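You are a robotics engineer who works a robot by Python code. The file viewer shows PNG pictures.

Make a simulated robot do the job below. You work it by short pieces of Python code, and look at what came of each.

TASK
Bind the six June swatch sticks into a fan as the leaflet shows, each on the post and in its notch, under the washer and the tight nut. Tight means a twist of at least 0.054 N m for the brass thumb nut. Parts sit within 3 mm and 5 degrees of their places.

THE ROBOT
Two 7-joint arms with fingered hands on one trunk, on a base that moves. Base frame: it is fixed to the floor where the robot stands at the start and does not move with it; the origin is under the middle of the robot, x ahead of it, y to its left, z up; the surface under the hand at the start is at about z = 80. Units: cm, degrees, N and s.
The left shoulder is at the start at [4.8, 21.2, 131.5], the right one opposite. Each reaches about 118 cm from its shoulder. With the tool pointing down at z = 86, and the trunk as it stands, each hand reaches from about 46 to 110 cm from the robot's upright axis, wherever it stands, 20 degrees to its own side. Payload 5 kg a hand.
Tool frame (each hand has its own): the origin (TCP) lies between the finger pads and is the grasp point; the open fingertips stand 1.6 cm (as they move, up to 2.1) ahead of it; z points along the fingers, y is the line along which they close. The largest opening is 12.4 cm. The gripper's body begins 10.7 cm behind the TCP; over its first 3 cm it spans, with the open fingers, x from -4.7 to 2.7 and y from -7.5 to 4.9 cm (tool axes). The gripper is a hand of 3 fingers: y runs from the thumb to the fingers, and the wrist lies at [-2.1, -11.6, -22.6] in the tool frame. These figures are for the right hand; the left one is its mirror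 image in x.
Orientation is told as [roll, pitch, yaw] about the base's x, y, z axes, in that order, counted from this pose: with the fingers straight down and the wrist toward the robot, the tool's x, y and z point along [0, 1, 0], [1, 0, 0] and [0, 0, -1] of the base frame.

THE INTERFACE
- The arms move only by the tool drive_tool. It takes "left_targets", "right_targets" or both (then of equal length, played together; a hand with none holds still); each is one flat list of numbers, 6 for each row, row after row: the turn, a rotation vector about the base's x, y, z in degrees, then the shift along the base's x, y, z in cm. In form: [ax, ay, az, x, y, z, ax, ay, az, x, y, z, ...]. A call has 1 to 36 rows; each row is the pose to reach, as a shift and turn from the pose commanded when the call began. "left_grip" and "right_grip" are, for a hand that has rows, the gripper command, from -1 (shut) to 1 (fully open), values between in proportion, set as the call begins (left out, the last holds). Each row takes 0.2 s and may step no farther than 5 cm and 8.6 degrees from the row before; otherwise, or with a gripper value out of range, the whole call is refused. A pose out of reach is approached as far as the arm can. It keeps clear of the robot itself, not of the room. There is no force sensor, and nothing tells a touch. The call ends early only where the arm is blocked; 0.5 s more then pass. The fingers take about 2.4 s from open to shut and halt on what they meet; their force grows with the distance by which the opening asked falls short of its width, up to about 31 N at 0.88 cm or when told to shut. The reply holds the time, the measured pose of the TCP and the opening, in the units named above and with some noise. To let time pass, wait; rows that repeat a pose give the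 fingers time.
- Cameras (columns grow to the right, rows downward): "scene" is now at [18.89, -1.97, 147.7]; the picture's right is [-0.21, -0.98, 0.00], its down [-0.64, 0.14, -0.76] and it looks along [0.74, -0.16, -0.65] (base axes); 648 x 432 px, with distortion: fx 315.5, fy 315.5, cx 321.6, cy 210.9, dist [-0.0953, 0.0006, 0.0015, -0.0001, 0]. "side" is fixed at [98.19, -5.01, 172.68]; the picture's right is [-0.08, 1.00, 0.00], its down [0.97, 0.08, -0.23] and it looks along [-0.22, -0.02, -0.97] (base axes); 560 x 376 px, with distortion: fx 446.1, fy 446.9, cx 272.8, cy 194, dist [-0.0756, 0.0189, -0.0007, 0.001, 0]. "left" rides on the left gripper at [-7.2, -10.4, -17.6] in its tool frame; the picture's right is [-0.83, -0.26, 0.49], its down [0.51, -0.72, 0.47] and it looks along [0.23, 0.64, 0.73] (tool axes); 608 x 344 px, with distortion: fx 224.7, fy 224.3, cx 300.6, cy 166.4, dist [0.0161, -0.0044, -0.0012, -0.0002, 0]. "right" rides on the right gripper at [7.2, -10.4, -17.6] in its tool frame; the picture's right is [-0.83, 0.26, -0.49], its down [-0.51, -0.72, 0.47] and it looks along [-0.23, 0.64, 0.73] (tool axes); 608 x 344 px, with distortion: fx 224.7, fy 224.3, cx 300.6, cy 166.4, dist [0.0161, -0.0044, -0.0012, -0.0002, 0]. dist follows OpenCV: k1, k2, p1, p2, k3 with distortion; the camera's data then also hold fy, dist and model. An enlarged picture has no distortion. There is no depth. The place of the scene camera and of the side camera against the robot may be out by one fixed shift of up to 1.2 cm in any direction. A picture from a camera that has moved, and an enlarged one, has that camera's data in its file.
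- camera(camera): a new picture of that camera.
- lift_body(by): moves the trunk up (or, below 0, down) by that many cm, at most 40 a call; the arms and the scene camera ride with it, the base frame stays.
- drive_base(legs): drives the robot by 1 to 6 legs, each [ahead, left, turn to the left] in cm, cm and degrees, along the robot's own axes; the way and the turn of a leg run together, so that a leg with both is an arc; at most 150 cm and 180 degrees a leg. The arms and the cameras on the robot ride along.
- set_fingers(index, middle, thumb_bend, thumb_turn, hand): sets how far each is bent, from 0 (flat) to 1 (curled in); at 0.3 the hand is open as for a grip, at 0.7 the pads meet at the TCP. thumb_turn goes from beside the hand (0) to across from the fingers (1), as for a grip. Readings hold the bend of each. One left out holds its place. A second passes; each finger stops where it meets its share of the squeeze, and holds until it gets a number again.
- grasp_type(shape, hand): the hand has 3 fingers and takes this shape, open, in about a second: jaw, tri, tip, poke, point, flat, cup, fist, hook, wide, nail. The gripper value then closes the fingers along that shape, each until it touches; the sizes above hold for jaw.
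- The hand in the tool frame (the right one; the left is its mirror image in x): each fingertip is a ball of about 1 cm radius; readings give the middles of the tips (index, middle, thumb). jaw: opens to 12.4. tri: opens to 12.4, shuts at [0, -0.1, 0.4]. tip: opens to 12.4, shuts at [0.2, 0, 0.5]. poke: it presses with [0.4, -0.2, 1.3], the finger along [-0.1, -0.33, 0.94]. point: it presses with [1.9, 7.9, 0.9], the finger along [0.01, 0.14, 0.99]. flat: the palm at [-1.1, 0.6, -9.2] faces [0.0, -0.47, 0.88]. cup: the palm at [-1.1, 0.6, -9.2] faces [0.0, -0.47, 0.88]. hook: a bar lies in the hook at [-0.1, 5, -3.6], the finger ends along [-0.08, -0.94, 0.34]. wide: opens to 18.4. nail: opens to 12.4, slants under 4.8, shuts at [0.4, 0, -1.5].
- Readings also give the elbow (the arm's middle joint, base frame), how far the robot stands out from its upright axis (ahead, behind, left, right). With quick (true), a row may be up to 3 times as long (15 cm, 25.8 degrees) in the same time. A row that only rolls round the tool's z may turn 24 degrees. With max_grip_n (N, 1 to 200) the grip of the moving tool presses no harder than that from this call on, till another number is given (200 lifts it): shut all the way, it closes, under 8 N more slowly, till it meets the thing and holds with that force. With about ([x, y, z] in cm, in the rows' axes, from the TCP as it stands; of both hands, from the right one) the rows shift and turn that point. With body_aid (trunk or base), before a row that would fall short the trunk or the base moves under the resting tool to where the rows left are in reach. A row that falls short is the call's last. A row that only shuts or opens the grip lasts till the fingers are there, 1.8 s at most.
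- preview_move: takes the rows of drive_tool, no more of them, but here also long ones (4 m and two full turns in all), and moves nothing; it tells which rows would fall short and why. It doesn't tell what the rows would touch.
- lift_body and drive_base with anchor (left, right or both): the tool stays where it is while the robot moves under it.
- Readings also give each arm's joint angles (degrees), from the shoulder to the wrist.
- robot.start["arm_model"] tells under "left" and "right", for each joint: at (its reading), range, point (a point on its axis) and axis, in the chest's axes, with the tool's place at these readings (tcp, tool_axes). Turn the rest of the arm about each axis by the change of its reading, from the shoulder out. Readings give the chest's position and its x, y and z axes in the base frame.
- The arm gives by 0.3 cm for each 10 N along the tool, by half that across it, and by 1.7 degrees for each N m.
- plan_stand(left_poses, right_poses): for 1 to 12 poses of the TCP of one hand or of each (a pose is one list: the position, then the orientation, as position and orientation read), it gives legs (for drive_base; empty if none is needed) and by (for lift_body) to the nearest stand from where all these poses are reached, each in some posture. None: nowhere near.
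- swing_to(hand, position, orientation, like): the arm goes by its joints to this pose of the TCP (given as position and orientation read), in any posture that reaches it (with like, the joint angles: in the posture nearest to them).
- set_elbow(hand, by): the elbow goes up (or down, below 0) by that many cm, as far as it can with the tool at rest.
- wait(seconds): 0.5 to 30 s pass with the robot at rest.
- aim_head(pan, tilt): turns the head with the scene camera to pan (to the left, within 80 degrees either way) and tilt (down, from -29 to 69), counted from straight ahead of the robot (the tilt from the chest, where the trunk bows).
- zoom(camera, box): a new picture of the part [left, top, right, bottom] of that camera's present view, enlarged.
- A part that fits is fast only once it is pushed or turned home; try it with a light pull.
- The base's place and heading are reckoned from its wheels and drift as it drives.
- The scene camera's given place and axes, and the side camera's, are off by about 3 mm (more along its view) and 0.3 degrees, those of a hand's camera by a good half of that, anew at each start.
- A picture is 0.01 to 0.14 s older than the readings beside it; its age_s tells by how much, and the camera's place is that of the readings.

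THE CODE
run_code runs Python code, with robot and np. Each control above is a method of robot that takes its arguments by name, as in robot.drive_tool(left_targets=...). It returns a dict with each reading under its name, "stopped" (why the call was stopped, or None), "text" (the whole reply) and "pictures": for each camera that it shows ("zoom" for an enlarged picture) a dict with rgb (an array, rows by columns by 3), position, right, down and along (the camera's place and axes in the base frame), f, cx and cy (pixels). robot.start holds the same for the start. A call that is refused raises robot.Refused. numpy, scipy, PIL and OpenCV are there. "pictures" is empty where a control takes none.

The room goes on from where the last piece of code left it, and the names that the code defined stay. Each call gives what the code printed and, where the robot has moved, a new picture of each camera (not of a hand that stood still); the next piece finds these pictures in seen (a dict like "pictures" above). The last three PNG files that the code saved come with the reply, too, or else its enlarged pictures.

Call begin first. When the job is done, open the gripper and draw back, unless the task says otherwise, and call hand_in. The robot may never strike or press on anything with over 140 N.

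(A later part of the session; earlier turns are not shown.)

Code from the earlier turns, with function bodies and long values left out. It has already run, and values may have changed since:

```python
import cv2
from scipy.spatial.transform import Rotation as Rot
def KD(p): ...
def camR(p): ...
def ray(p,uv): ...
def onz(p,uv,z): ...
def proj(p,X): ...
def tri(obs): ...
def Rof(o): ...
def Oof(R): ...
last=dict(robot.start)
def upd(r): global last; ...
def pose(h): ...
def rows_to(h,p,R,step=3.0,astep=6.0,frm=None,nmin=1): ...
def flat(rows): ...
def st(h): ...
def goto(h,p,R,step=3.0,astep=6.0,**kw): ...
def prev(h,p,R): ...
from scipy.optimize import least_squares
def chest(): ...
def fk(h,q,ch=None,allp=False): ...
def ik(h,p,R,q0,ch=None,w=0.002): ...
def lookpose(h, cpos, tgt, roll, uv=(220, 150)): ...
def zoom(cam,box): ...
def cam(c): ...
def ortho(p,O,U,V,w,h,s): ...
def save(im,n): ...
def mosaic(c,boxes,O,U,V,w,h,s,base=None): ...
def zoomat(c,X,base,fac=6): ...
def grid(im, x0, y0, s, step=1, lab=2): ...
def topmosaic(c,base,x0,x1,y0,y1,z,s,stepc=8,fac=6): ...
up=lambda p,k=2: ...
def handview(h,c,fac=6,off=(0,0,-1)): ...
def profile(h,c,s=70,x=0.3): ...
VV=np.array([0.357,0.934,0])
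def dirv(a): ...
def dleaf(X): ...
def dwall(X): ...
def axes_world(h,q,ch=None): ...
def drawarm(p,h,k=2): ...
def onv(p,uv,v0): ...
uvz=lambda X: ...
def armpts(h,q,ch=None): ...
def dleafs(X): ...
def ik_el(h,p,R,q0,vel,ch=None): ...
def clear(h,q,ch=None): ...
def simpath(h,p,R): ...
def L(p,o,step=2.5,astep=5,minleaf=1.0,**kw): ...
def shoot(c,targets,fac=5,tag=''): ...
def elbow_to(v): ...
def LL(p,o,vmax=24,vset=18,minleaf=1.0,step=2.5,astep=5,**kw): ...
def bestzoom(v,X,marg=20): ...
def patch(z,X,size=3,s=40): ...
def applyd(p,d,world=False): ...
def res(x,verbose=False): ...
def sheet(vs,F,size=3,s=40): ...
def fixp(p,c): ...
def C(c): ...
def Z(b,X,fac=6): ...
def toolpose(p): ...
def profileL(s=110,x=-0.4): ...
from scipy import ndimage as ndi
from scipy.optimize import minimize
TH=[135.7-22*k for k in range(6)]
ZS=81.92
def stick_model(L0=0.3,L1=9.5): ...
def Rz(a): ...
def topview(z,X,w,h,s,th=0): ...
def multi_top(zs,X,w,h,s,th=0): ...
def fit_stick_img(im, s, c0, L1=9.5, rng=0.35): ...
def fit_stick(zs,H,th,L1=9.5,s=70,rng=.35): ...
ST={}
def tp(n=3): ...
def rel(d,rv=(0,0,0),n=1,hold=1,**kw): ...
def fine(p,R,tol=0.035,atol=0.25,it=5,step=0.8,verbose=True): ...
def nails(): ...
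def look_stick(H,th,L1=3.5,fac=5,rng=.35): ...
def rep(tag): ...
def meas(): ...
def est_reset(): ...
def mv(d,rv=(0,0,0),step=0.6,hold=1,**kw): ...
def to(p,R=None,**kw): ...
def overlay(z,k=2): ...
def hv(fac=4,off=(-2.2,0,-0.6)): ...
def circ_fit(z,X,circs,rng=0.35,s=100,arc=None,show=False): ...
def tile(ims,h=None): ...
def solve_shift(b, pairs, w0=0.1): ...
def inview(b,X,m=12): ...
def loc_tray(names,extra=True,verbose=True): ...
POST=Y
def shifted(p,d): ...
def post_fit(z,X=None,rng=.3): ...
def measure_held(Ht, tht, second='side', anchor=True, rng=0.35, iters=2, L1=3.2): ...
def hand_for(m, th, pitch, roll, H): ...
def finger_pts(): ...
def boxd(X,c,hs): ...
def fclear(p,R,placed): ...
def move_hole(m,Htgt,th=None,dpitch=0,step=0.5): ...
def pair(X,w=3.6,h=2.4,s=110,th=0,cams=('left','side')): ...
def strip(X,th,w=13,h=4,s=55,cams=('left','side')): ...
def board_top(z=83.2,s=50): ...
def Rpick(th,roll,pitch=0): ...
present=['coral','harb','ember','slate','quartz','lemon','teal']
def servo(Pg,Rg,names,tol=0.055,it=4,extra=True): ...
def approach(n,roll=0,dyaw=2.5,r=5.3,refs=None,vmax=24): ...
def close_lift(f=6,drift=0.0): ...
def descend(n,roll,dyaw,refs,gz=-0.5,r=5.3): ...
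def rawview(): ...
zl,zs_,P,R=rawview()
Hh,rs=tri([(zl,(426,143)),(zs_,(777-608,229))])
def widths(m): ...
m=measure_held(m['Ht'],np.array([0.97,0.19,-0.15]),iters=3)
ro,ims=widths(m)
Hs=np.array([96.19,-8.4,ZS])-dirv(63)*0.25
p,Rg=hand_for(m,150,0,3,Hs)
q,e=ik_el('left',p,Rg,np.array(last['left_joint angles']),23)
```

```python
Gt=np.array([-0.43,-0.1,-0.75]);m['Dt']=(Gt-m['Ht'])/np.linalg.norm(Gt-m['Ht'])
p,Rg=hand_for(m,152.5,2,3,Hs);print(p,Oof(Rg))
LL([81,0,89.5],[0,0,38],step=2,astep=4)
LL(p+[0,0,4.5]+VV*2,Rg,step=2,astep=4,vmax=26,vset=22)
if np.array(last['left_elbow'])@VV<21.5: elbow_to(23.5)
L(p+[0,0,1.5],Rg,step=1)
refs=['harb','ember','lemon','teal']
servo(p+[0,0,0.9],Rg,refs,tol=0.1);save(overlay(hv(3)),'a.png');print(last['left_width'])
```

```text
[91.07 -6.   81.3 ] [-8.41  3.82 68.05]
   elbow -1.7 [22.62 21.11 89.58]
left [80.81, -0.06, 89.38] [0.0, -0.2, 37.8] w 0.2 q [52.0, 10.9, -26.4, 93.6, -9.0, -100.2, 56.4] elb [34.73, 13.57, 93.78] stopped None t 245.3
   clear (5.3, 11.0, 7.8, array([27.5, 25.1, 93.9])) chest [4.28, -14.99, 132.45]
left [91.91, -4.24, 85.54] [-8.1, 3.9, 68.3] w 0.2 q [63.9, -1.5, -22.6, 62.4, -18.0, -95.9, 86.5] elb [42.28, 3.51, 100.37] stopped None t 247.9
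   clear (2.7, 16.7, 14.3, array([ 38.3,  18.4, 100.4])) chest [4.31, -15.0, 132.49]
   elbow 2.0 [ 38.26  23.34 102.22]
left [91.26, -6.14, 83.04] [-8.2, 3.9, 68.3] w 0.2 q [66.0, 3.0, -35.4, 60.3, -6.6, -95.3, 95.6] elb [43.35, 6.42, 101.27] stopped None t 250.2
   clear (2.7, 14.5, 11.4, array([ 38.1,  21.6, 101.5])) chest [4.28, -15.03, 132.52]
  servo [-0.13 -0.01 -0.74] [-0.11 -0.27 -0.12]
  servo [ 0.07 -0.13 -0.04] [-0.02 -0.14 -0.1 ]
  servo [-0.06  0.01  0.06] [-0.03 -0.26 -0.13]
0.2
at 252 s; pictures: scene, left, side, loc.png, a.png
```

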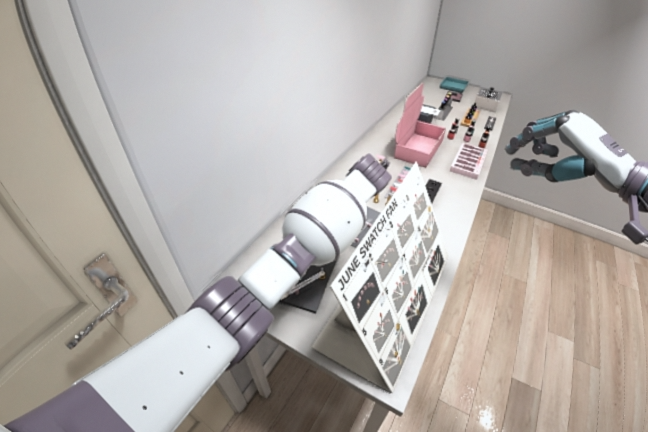

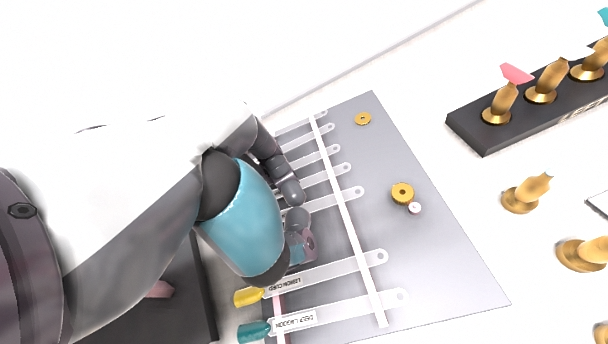

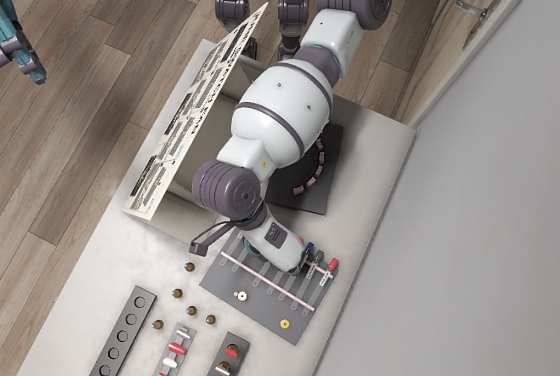

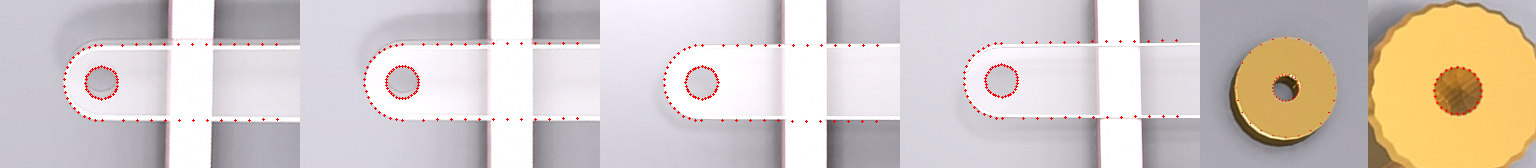

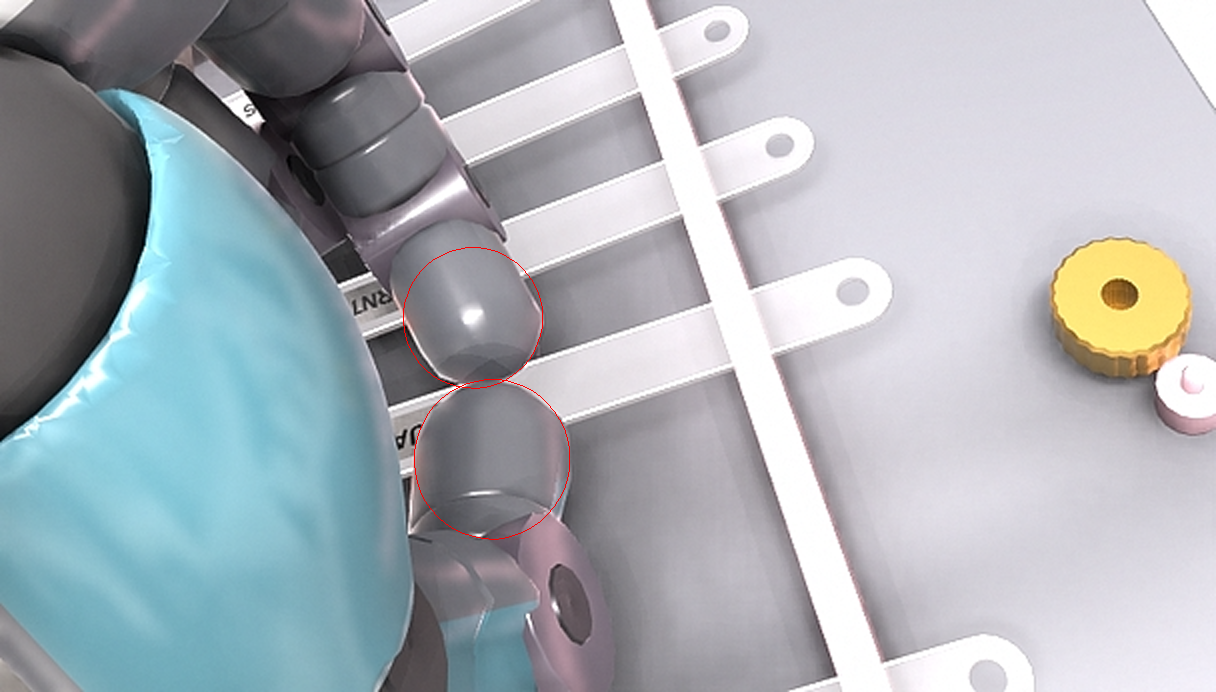

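```python
rel([0,0,-0.55],n=3,hold=2);a=overlay(hv(3))
r=upd(robot.drive_tool(left_targets=[0]*6,left_grip=-0.84));upd(robot.wait(seconds=0.6));print(last['left_width'],last['left_fingertips'])
rel([0,0,1.0],n=3);rel(np.array([0,0,2.5])+VV*1,n=2);L([93,-2,86.5],[0,1,63],step=1.5,astep=3)
def refit(items,refs,rng=.45):
    b=C('left');d=loc_tray(refs)[0]-toolpose(b)[0];b=shifted(b,d);ims=[]
    for n,(H,th) in items.items():
        z=shifted(Z(b,H+dirv(th)*2.5,4.5),d)
        Hh,t,sc,o=max((fit_stick([z],H,th+a,5,rng=rng) for a in(-4,0,4)),key=lambda f:f[2]);Hh,t,sc,o=fit_stick([z],Hh,t,5,rng=.1)
        print(n,Hh,round(t,1),Hh-H,round(sc));ims.append(o);ST[n]=(Hh,t)
    save(np.vstack(ims),'b.png')
refit({'quartz':(Hs,152.5),'ember':ST['ember']},['harb','lemon','teal'],rng=.6);save(a,'a.png')
```

```text
0.99 [[-0.47, 1.62, -1.41], [1.17, -0.48, -5.66], [-0.25, -1.6, -1.65]]
left [92.91, -2.23, 86.7] [0.1, 1.2, 63.0] w 0.99 q [71.9, 4.3, -37.4, 55.4, -4.3, -97.8, 84.9] elb [46.04, 7.33, 105.27] stopped None t 258.0
   clear (5.6, 12.6, 11.7, array([ 40.4,  23.5, 105.3])) chest [4.31, -15.01, 132.47]
  shift [0.11 0.22 0.08] [0.016, 0.033, 0.035, 0.014] [0.01 0.01 0.03]
quartz [95.77 -9.2  81.92] 146.7 [-0.31 -0.58  0.  ] 99
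ember [97.41 -5.77 81.92] 152.6 [0. 0. 0.] 98
at 258 s; pictures: scene, left, side, loc.png, b.png, a.png
```

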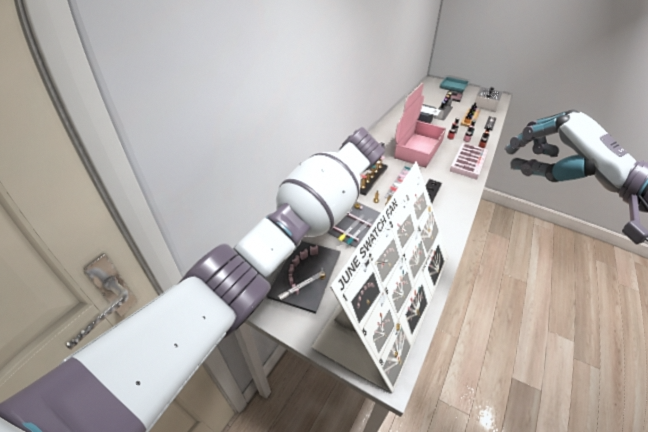

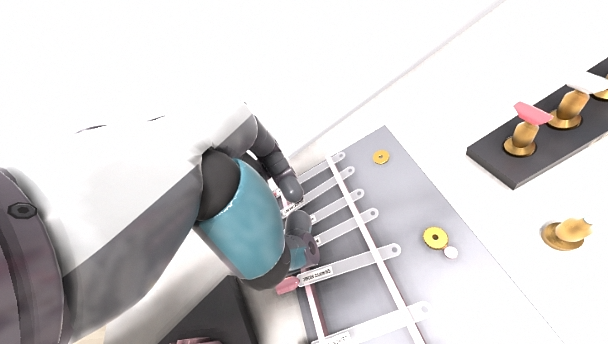

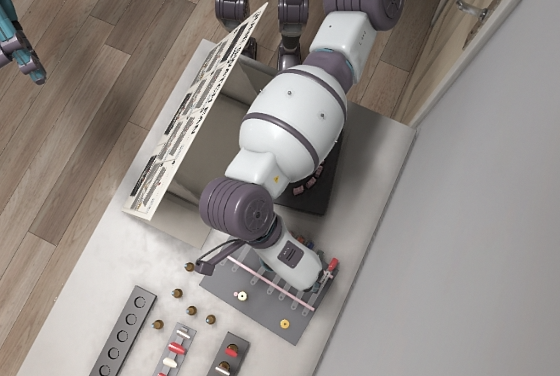

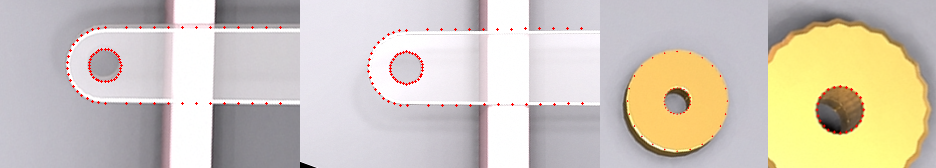

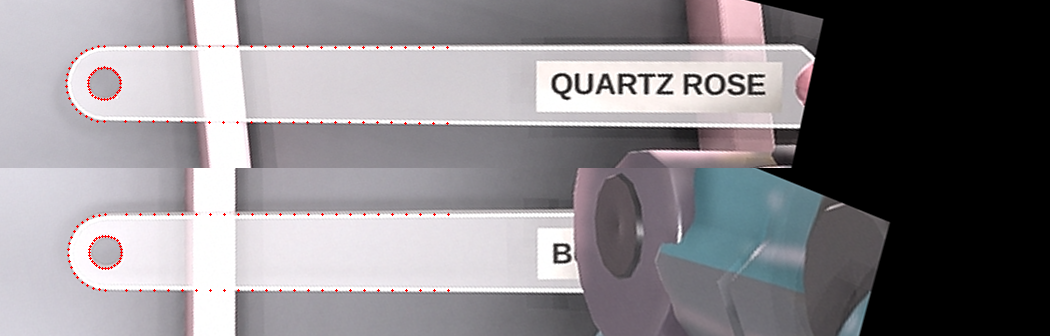

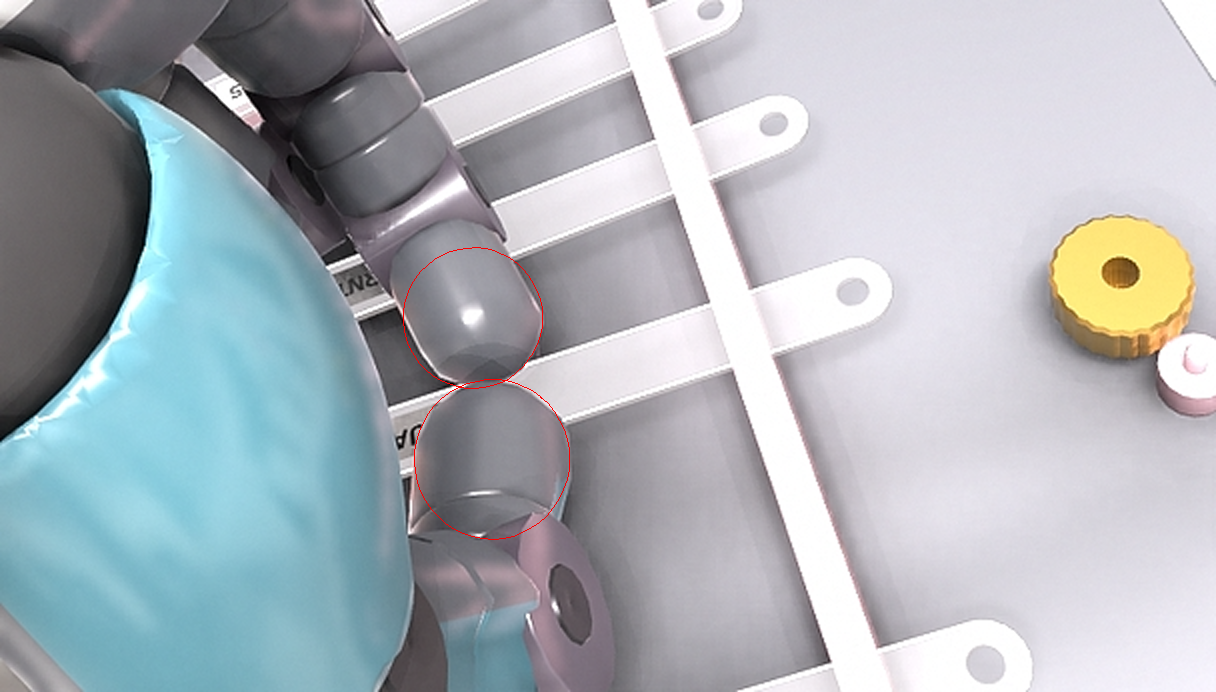

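```python
ST['quartz']=(ST['quartz'][0],146.4)
rel([0,0,0],left_grip=-0.86);print(last['left_width'])
H,th=ST['quartz'];Rg=Rpick(th+1,1);L(H+dirv(th)*5.7+[0,0,3]+VV*0.5,Rg,step=1.5)
refs=['harb','ember','quartz','lemon','teal']
Pg,Rg=descend('quartz',1,1,refs,gz=-0.42)
```

```text
1.01
left [91.17, -5.68, 84.97] [0.0, 0.9, 57.6] w 1.0 q [69.3, 4.2, -39.9, 59.7, -3.9, -97.2, 83.6] elb [44.85, 7.15, 103.34] stopped None t 259.6
   clear (2.4, 13.2, 11.1, array([ 39.3,  22.9, 103.4])) chest [4.29, -15.03, 132.46]
left [91.14, -6.06, 83.05] [0.2, 1.1, 57.1] w 1.0 q [68.6, 3.7, -40.1, 58.1, -4.2, -95.2, 84.0] elb [44.44, 7.01, 102.74] stopped None t 260.6
   clear (2.1, 13.7, 11.4, array([ 39.1,  22.4, 102.9])) chest [4.29, -15.02, 132.46]
  servo [ 0.08  0.03 -0.88] [-0.02 -0.24  0.3 ]
  servo [0.06 0.09 0.05] [-0.   -0.15  0.33]
  servo [-0.04 -0.07  0.05] [-0.04 -0.14  0.36]
  servo [-0.03 -0.06  0.05] [-0.04 -0.14  0.36]
  mid [-0.01 -0.06 -0.3 ]
  servo [-0.02  0.02  0.08] [-0.11 -0.24  0.27]
  servo [-0.02 -0.01  0.08] [-0.11 -0.24  0.27]
  G in tool [-0.39 -0.13 -0.5 ] 1.0 [[-0.51, 1.51, -1.45], [1.17, -0.48, -5.66], [-0.31, -1.47, -1.6]] (2.5, 14.1, 11.6, array([ 39. ,  22. , 102.7]))
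at 265 s; pictures: scene, left, side, loc.png, a.png
```

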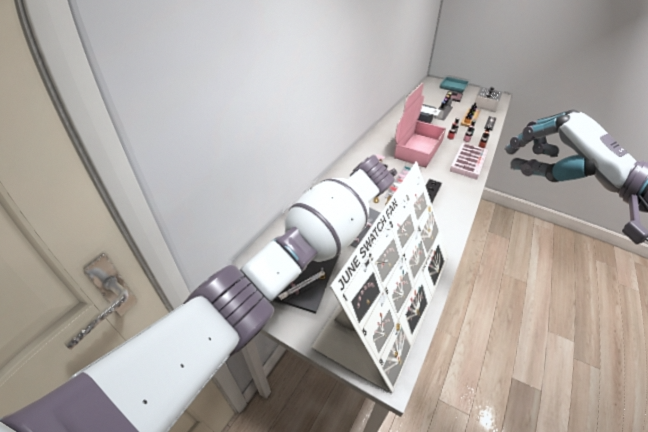

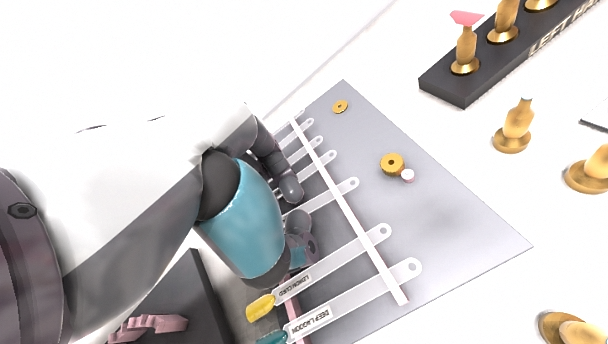

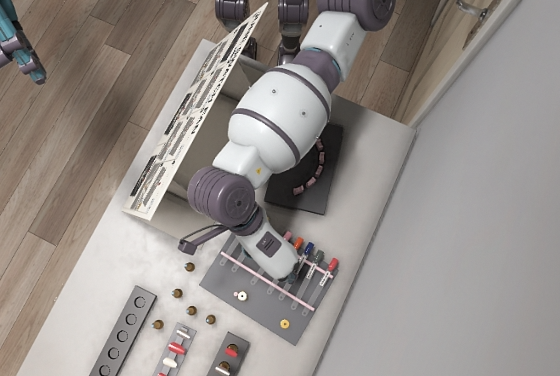

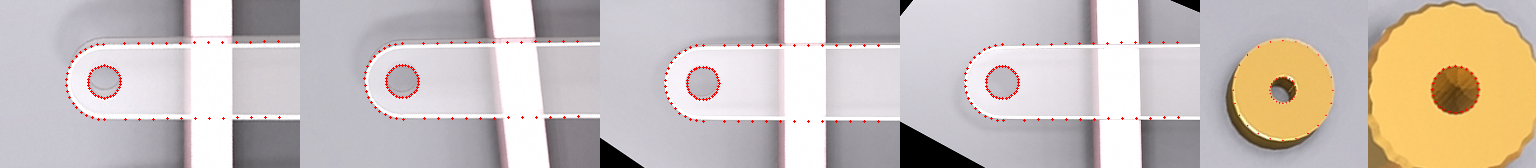

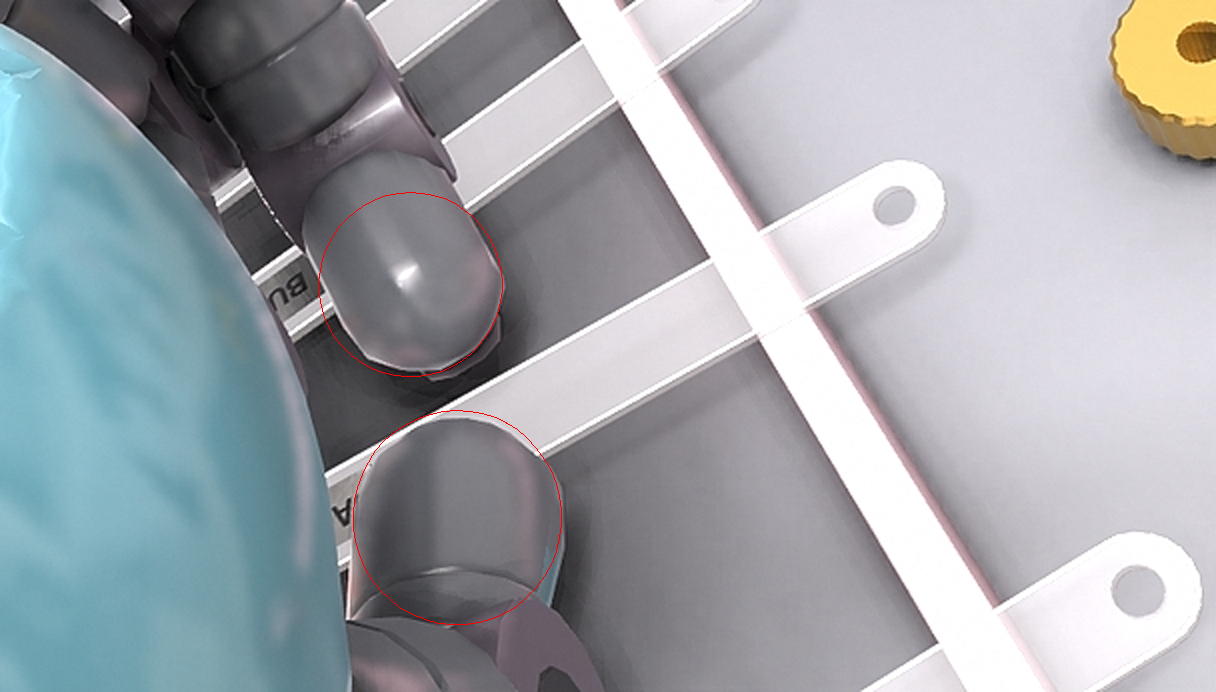

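```python
rel([0,0,0.04],hold=2);P,R=loc_tray(refs);H,th=ST['quartz'];print(R.T@(H+dirv(th)*5.3-[0,0,.1]-P))
close_lift(6,0.6)
```

```text
shift [-0.11  0.22 -0.08] [0.027, 0.009, 0.006, 0.007, 0.016, 0.02] [0.01 0.01 0.02]
[-0.4  -0.12 -0.41]
0.0 [[-0.54, 0.62, -1.5], [1.23, -0.5, -6.42], [-0.36, -0.89, -1.63]]
0.0 [[-0.54, 0.62, -1.5], [1.27, -0.35, -7.08], [-0.36, -0.89, -1.63]]
at 270 s; pictures: scene, left, side, loc.png, a.png
```

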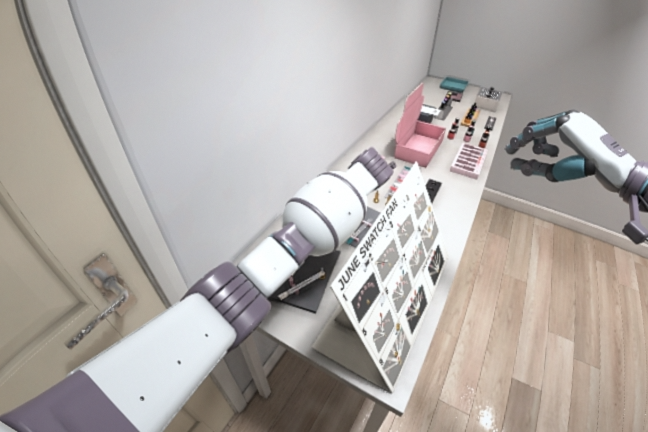

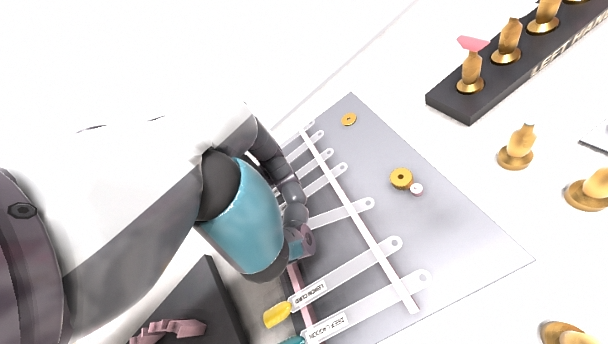

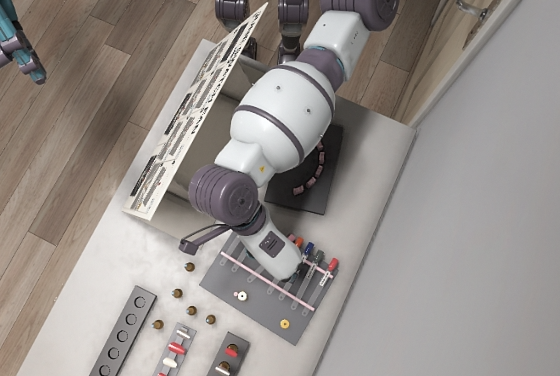

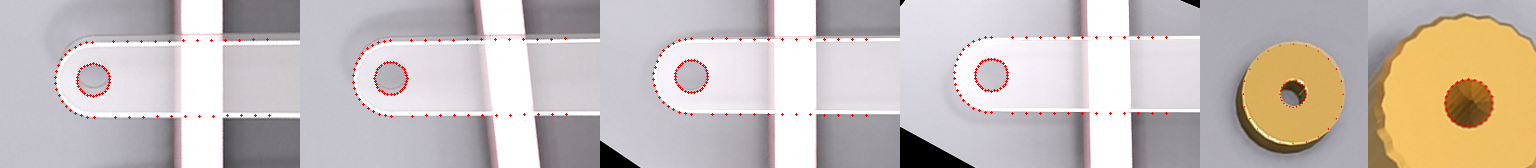

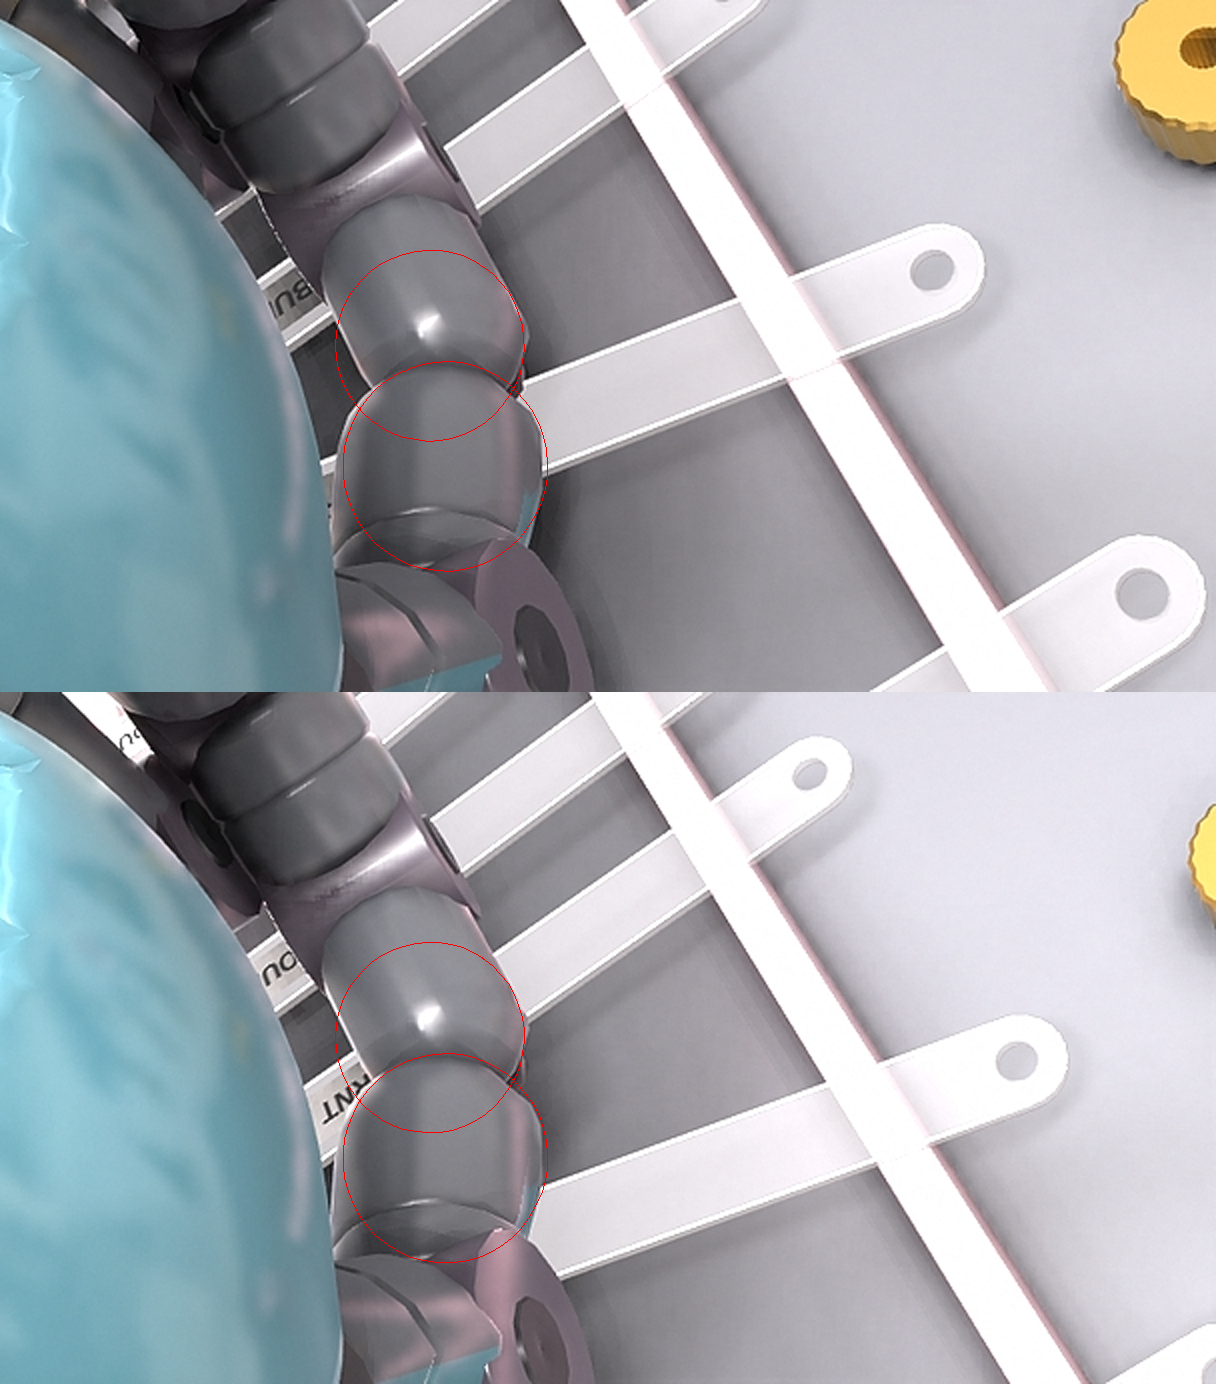

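```python
rel([0,0,1.5],n=2);upd(robot.drive_tool(left_targets=[0]*6,left_grip=-0.85));upd(robot.wait(seconds=0.5));print(last['left_width'],last['left_fingertips'])
L([93,-2.5,86],[0,1,58],step=1.5,astep=3)
H,th=ST['quartz'];G=H+dirv(th)*5.3
refit({'quartz':(G-dirv(138)*5.3-dirv(57)*.1,138),'ember':ST['ember']},['harb','lemon','teal'],rng=.6)
```

```text
0.79 [[-0.48, 1.48, -1.43], [1.32, -0.41, -5.66], [-0.33, -1.57, -1.63]]
left [92.97, -2.48, 85.99] [-0.2, 0.8, 58.2] w 0.79 q [70.9, 5.7, -38.9, 57.4, -2.9, -95.2, 82.2] elb [45.69, 8.75, 104.93] stopped None t 273.5
   clear (5.9, 11.8, 10.4, array([ 39.4,  24.3, 104.9])) chest [4.14, -15.05, 132.64]
  shift [ 0.01  0.08 -0.05] [0.027, 0.004, 0.019, 0.024] [0.01 0.01 0.03]
quartz [95.33 -9.88 81.92] 138.9 [0.09 0.02 0.  ] 99
ember [97.4  -5.75 81.92] 152.8 [-0.01  0.02  0.  ] 99
at 273 s; pictures: scene, left, side, loc.png, b.png
```

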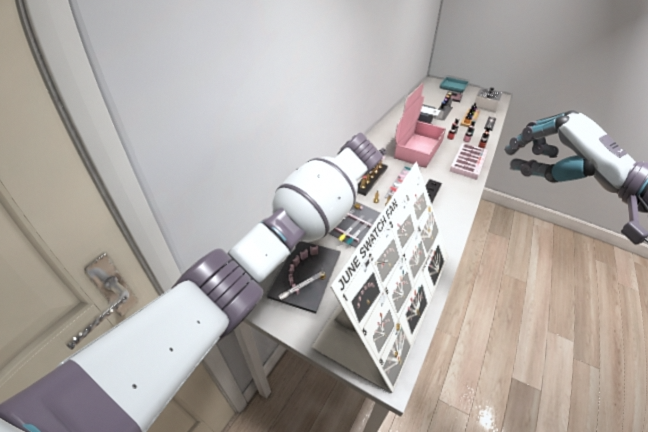

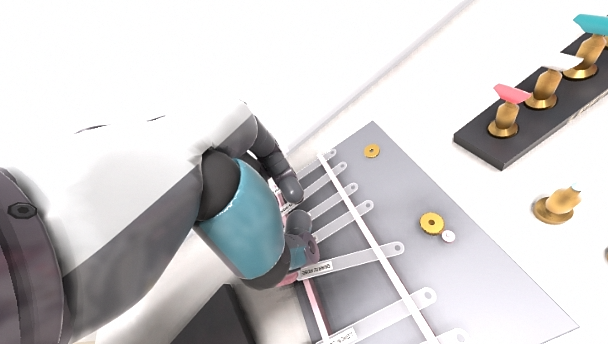

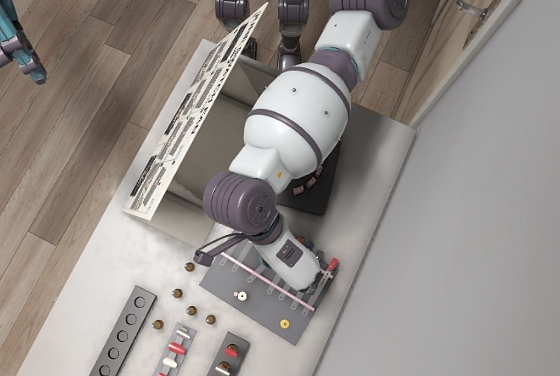

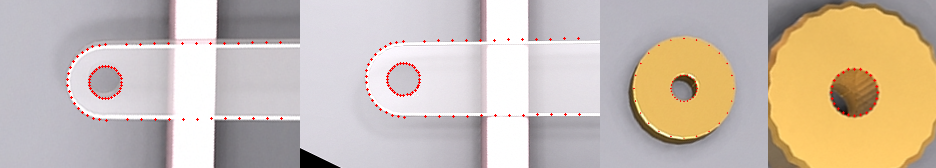

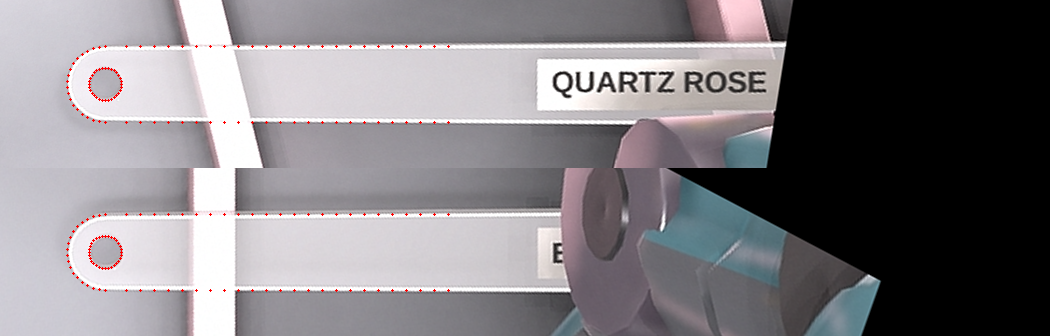

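```python
H,th=ST['quartz'];Rg=Rpick(th+4,0);L(H+dirv(th)*5.7+[0,0,3]+VV*0.5,Rg,step=1.5)
Pg,Rg=descend('quartz',0,4,refs,gz=-0.5)
```

```text
left [91.36, -5.77, 85.07] [0.2, 0.2, 52.9] w 0.79 q [68.6, 5.2, -40.6, 61.3, -3.4, -94.9, 80.2] elb [44.57, 8.09, 103.23] stopped None t 274.5
   clear (2.4, 12.7, 10.2, array([ 38.6,  23.4, 103.2])) chest [4.13, -15.08, 132.65]
left [91.1, -6.04, 82.87] [-0.2, -0.1, 53.0] w 0.79 q [67.5, 4.9, -40.9, 60.4, -4.3, -93.2, 81.3] elb [43.72, 7.46, 102.27] stopped None t 275.5
   clear (2.0, 13.1, 10.3, array([ 38.1,  23. , 102.5])) chest [4.14, -15.07, 132.65]
  servo [ 0.12 -0.05 -0.87] [ 0.01  0.1  -0.02]
  servo [ 0.03 -0.07  0.  ] [-0.03  0.15 -0.02]
  mid [ 0.04 -0.11 -0.22]
  servo [0.1  0.01 0.03] [-0.    0.13 -0.1 ]
  servo [ 0.   -0.01  0.02] [-0.11  0.13  0.02]
  G in tool [-0.41 -0.12 -0.52] 0.79 [[-0.48, 1.48, -1.43], [1.32, -0.41, -5.66], [-0.33, -1.57, -1.63]] (2.4, 13.7, 10.7, array([ 38.2,  22.4, 102.3]))
at 279 s; pictures: scene, left, side, loc.png, a.png
```

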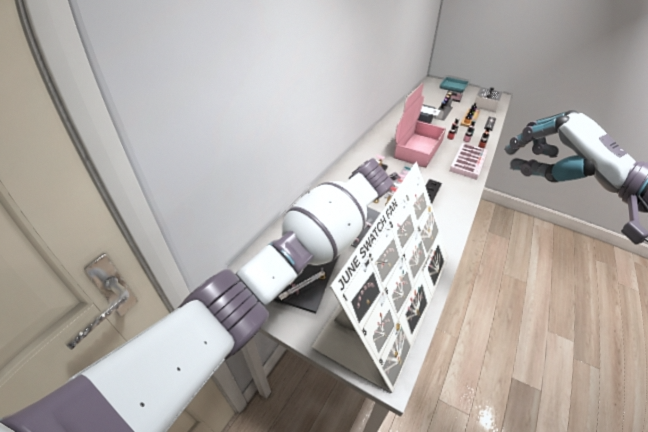

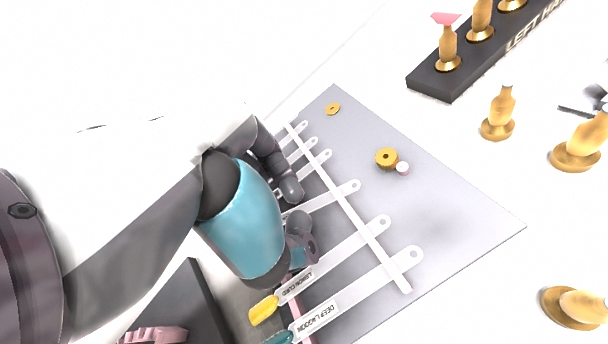

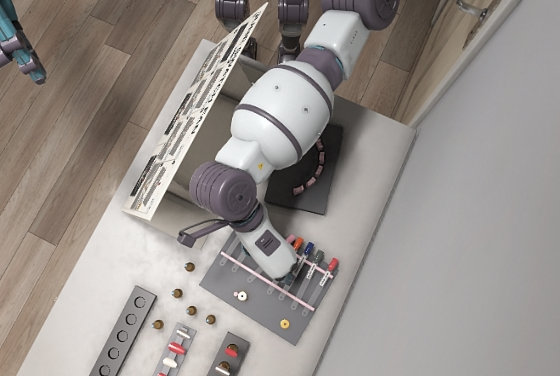

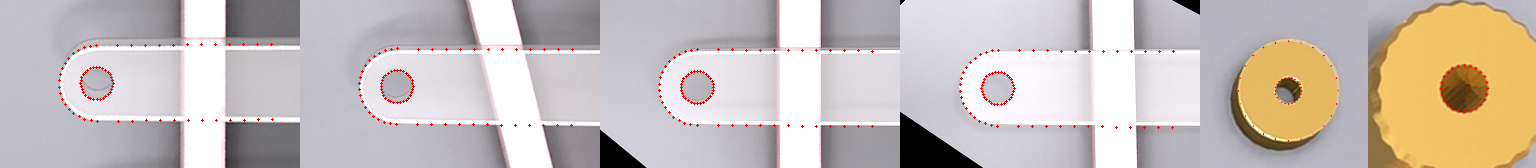

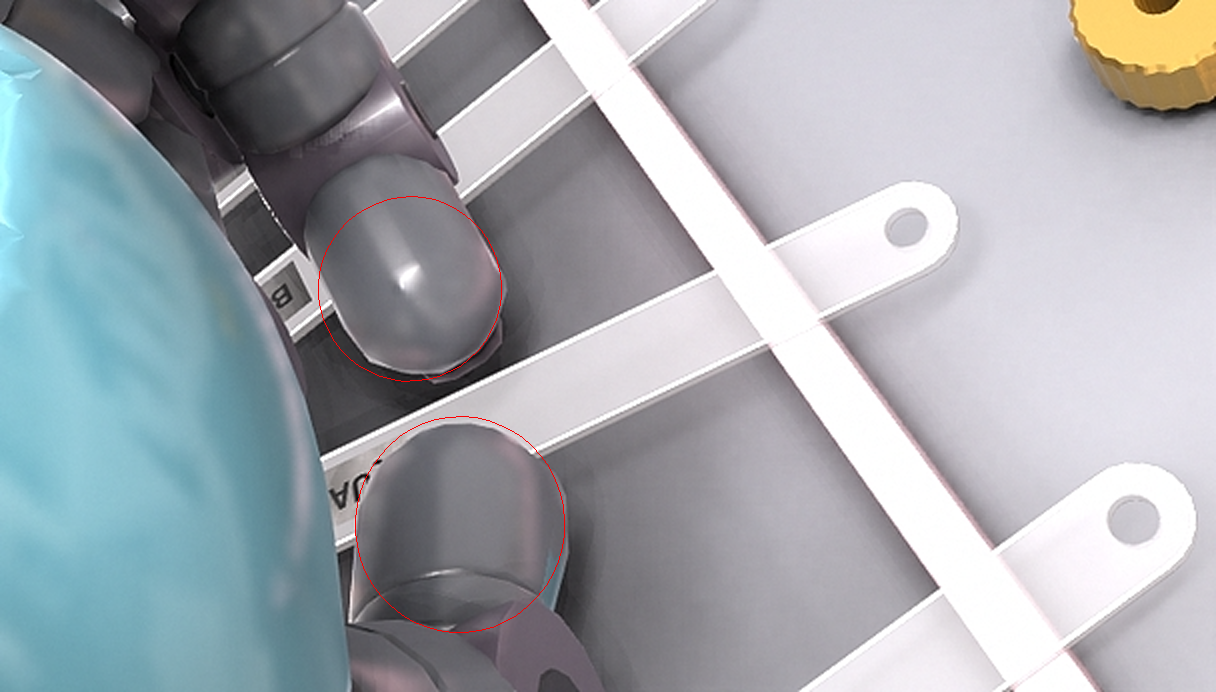

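```python
close_lift(5,0.5)
```

```text
0.33 [[-0.59, 1.23, -1.37], [1.29, -0.39, -6.8], [-0.25, -1.34, -1.63]]
0.33 [[-0.59, 1.23, -1.37], [1.29, -0.39, -6.8], [-0.25, -1.34, -1.63]]
at 283 s; pictures: scene, left, side, a.png
```

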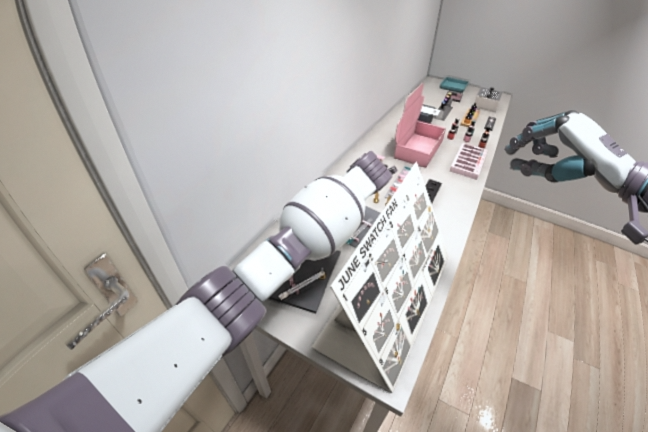

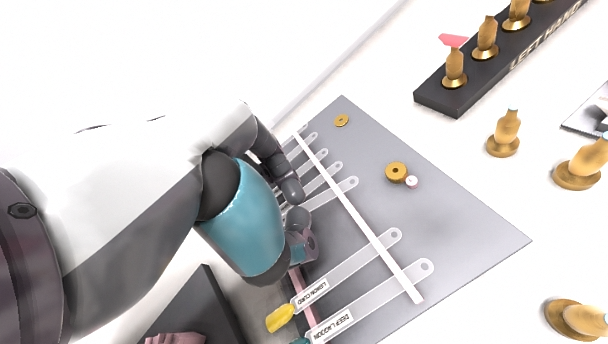

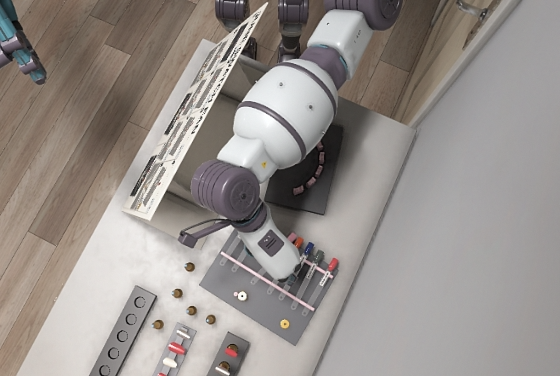

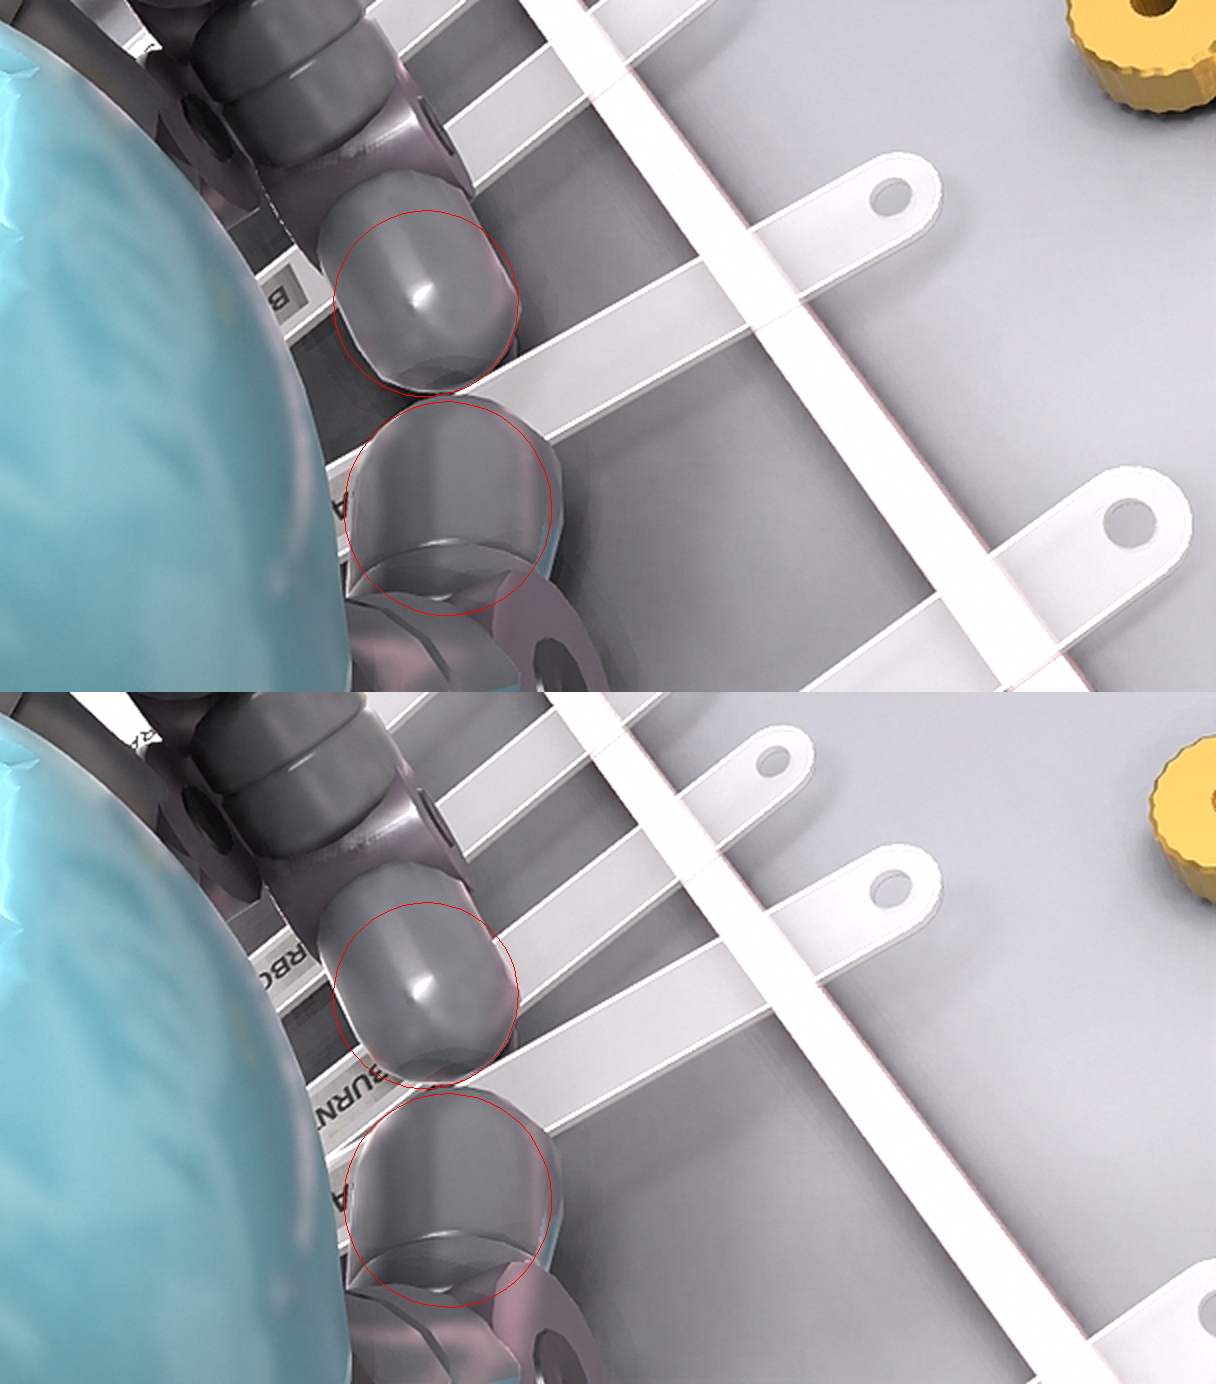

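```python
def Sw_(th,pitch,roll): return Rz(th)@Rot.from_euler('y',-pitch,degrees=True).as_matrix()@Rot.from_euler('x',roll,degrees=True).as_matrix()
def fit3d(zs,H,th,pitch,roll=0,L1=3.6):
    RIM=[[.515*np.cos(t),.515*np.sin(t),0] for t in np.linspace(np.pi/2,1.5*np.pi,24)]+[[a,.515*s,0] for a in np.arange(.1,L1,.12) for s in(-1,1)]
    RIM=np.array(RIM);Wt=np.r_[np.full(24,1.5),np.ones(len(RIM)-24)];x=np.r_[H,th,pitch,roll];sc=np.array([.06,.06,.08,1,1.5,4])
    for sig in (0.06,0.03,0.016):
        Rs=[]
        for z in zs:
            k=z['f']/np.linalg.norm(np.array(H)-z['position']);g=z['rgb'].astype(np.float32).min(2)
            th_=g-cv2.morphologyEx(g,cv2.MORPH_OPEN,cv2.getStructuringElement(cv2.MORPH_ELLIPSE,(int(k*.16)*2+1,)*2))
            Rs.append(cv2.GaussianBlur(np.tanh(th_/40),(0,0),max(.6,sig*k)))
        def f(y):
            xx=x+y*sc;Q=RIM@Sw_(*xx[3:]).T+xx[:3];t=0
            for z,Rr in zip(zs,Rs):
                Y=(Q-z['position'])@camR(z);u=z['f']*Y[:,0]/Y[:,2]+z['cx'];v=z['f']*Y[:,1]/Y[:,2]+z['cy']
                t+=(ndi.map_coordinates(Rr,[v,u],order=1)*Wt).sum()
            return -t
        r=minimize(f,np.zeros(6),method='Nelder-Mead',options=dict(initial_simplex=np.vstack([np.zeros(6),np.eye(6)*sig/0.04]),xatol=.02,fatol=.01,maxfev=900));x=x+r.x*sc
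    ims=[]
    for z in zs:
        X=x[:3]+dirv(x[3])*1.4;im=topview(z,X,4.6,2.2,120,x[3])[0].copy();Q=np.vstack([RIM[::2],[[.228*np.cos(t),.228*np.sin(t),0] for t in np.linspace(0,6.28,14)]])@Sw_(*x[3:]).T+x[:3]
        Q=z['position']+(Q-z['position'])*((X[2]-z['position'][2])/(Q[:,2]-z['position'][2]))[:,None];Q=(Q-X)@Rz(x[3])
        for q in Q: cv2.circle(im,(int(round(276+q[0]*120)),int(round(132-q[1]*120))),1,(255,0,0),-1)
        ims.append(im)
    return x,-r.fun,ims
def anchor_shift(bl):
    Y,sc,o=post_fit(Z(bl,POST,6));d,_,_=solve_shift(bl,[(POST,Y)]);return d,sc,o
def post_fit(z,X=None,rng=.3):
    X=POST if X is None else X
    s=100;size=1.2;im=patch(z,X,size,s);g=im.astype(np.float32).min(2);c=60;n=int(rng*s)
    yy,xx=np.mgrid[-20:21,-20:21];rr=np.hypot(xx,yy)/s;an=np.arctan2(yy,xx)
    inner=cv2.filter2D(g,-1,((rr<0.09)/(rr<0.09).sum()).astype(np.float32));fs=[]
    for j in range(6):
        k=(rr>0.125)&(rr<0.165)&(np.cos(an-j*np.pi/3)>0.8);fs.append(inner-cv2.filter2D(g,-1,(k/k.sum()).astype(np.float32)))
    fs=np.sort(np.array(fs),0);f=fs[:2].mean(0)+0.5*fs.mean(0);sub=f[c-n:c+n+1,c-n:c+n+1]
    j,i=np.unravel_index(sub.argmax(),sub.shape);o=im.copy();cv2.circle(o,(c-n+i,c-n+j),18,(255,0,0),1)
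    return np.array(X)+[(i-n)/s,-(j-n)/s,0],float(sub.max()),o
def held(Ht,Dt,rng=.35,roll=None):
    bl,bs=C('left'),C('side');P,R=toolpose(bl);d,psc,po=anchor_shift(bl);P=P+d;H=P+R@Ht;D=R@Dt
    zl=shifted(Z(bl,H+D*1.3,6),d);zs=Z(bs,H+D*1.3,6);th=np.degrees(np.arctan2(D[1],D[0]));pit=np.degrees(np.arcsin(D[2]))
    fits=[fit_stick([z],H,th,1.5,rng=rng) for z in(zl,zs)];H1,rs=tri([(z,proj(z,f[0])[0]) for z,f in zip((zl,zs),fits)])
    g=P+R@np.array([-0.43,-0.1,-0.65]);D1=(g-H1)/np.linalg.norm(g-H1)
    c=[fit3d([zl,zs],H1,np.degrees(np.arctan2(D1[1],D1[0])),np.degrees(np.arcsin(D1[2]))),fit3d([zl,zs],H,th,pit)]
    x,sc,ims=max(c,key=lambda t:t[1]);H=x[:3];D=Sw_(*x[3:])[:,0];save(tile(ims+[po],264),'fit.png')
    print('  hole-post',H-POST,'dir %.1f pitch %.1f roll %.1f sc %.0f psc %.0f'%(x[3],x[4],x[5],sc,psc),'shift',d,'tool',R.T@(H-P),R.T@D)
    return dict(H=H,D=D,P=P,R=R,Ht=R.T@(H-P),Dt=R.T@D,roll=x[5],sc=sc,psc=psc,pitch=x[4],th=x[3])
def carry(th):
    rel(np.array([0,0,3.5])+VV*(1.5 if np.array(last['left_position'])@VV<30 else -1),n=3)
    LL([81,0,90],[0,0,38],step=2,astep=4)
    Rr=Rof([0,0,th-90]);LL(POST+[0,0,3.2]-Rr@np.array([-5.7,-0.3,-0.7]),Rr,step=2,astep=4);upd(robot.wait(seconds=0.5))
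carry(TH[1])
m=held(np.array([-5.7,-0.15,-0.65]),np.array([1,0.01,0]),rng=.5)
```

```text
elbow -2.9 [ 38.31  19.19 100.77]
left [80.77, -0.27, 90.12] [0.2, 0.0, 37.9] w 0.33 q [51.8, 9.3, -24.5, 94.0, -10.6, -101.0, 54.4] elb [34.51, 12.5, 93.59] stopped None t 288.0
   clear (5.1, 12.2, 9.0, array([27.8, 23.9, 93.7])) chest [4.11, -15.09, 132.38]
   elbow -2.5 [21.81 20.43 89.09]
left [67.21, 0.47, 87.51] [0.2, -0.1, 24.0] w 0.33 q [34.5, 13.0, -20.8, 116.2, -8.5, -99.4, 42.2] elb [21.71, 15.65, 87.58] stopped None t 291.7
   clear (1.5, 13.7, 11.6, array([15. , 22.4, 87.6])) chest [4.26, -15.11, 132.47]
  hole-post [0.24 0.03 3.34] dir 114.8 pitch -0.2 roll 0.8 sc 111 psc 120 shift [-0.17  0.18 -0.02] tool [-5.69 -0.02 -0.65] [ 1.   -0.01  0.01]
at 292 s; pictures: scene, left, side, fit.png
```

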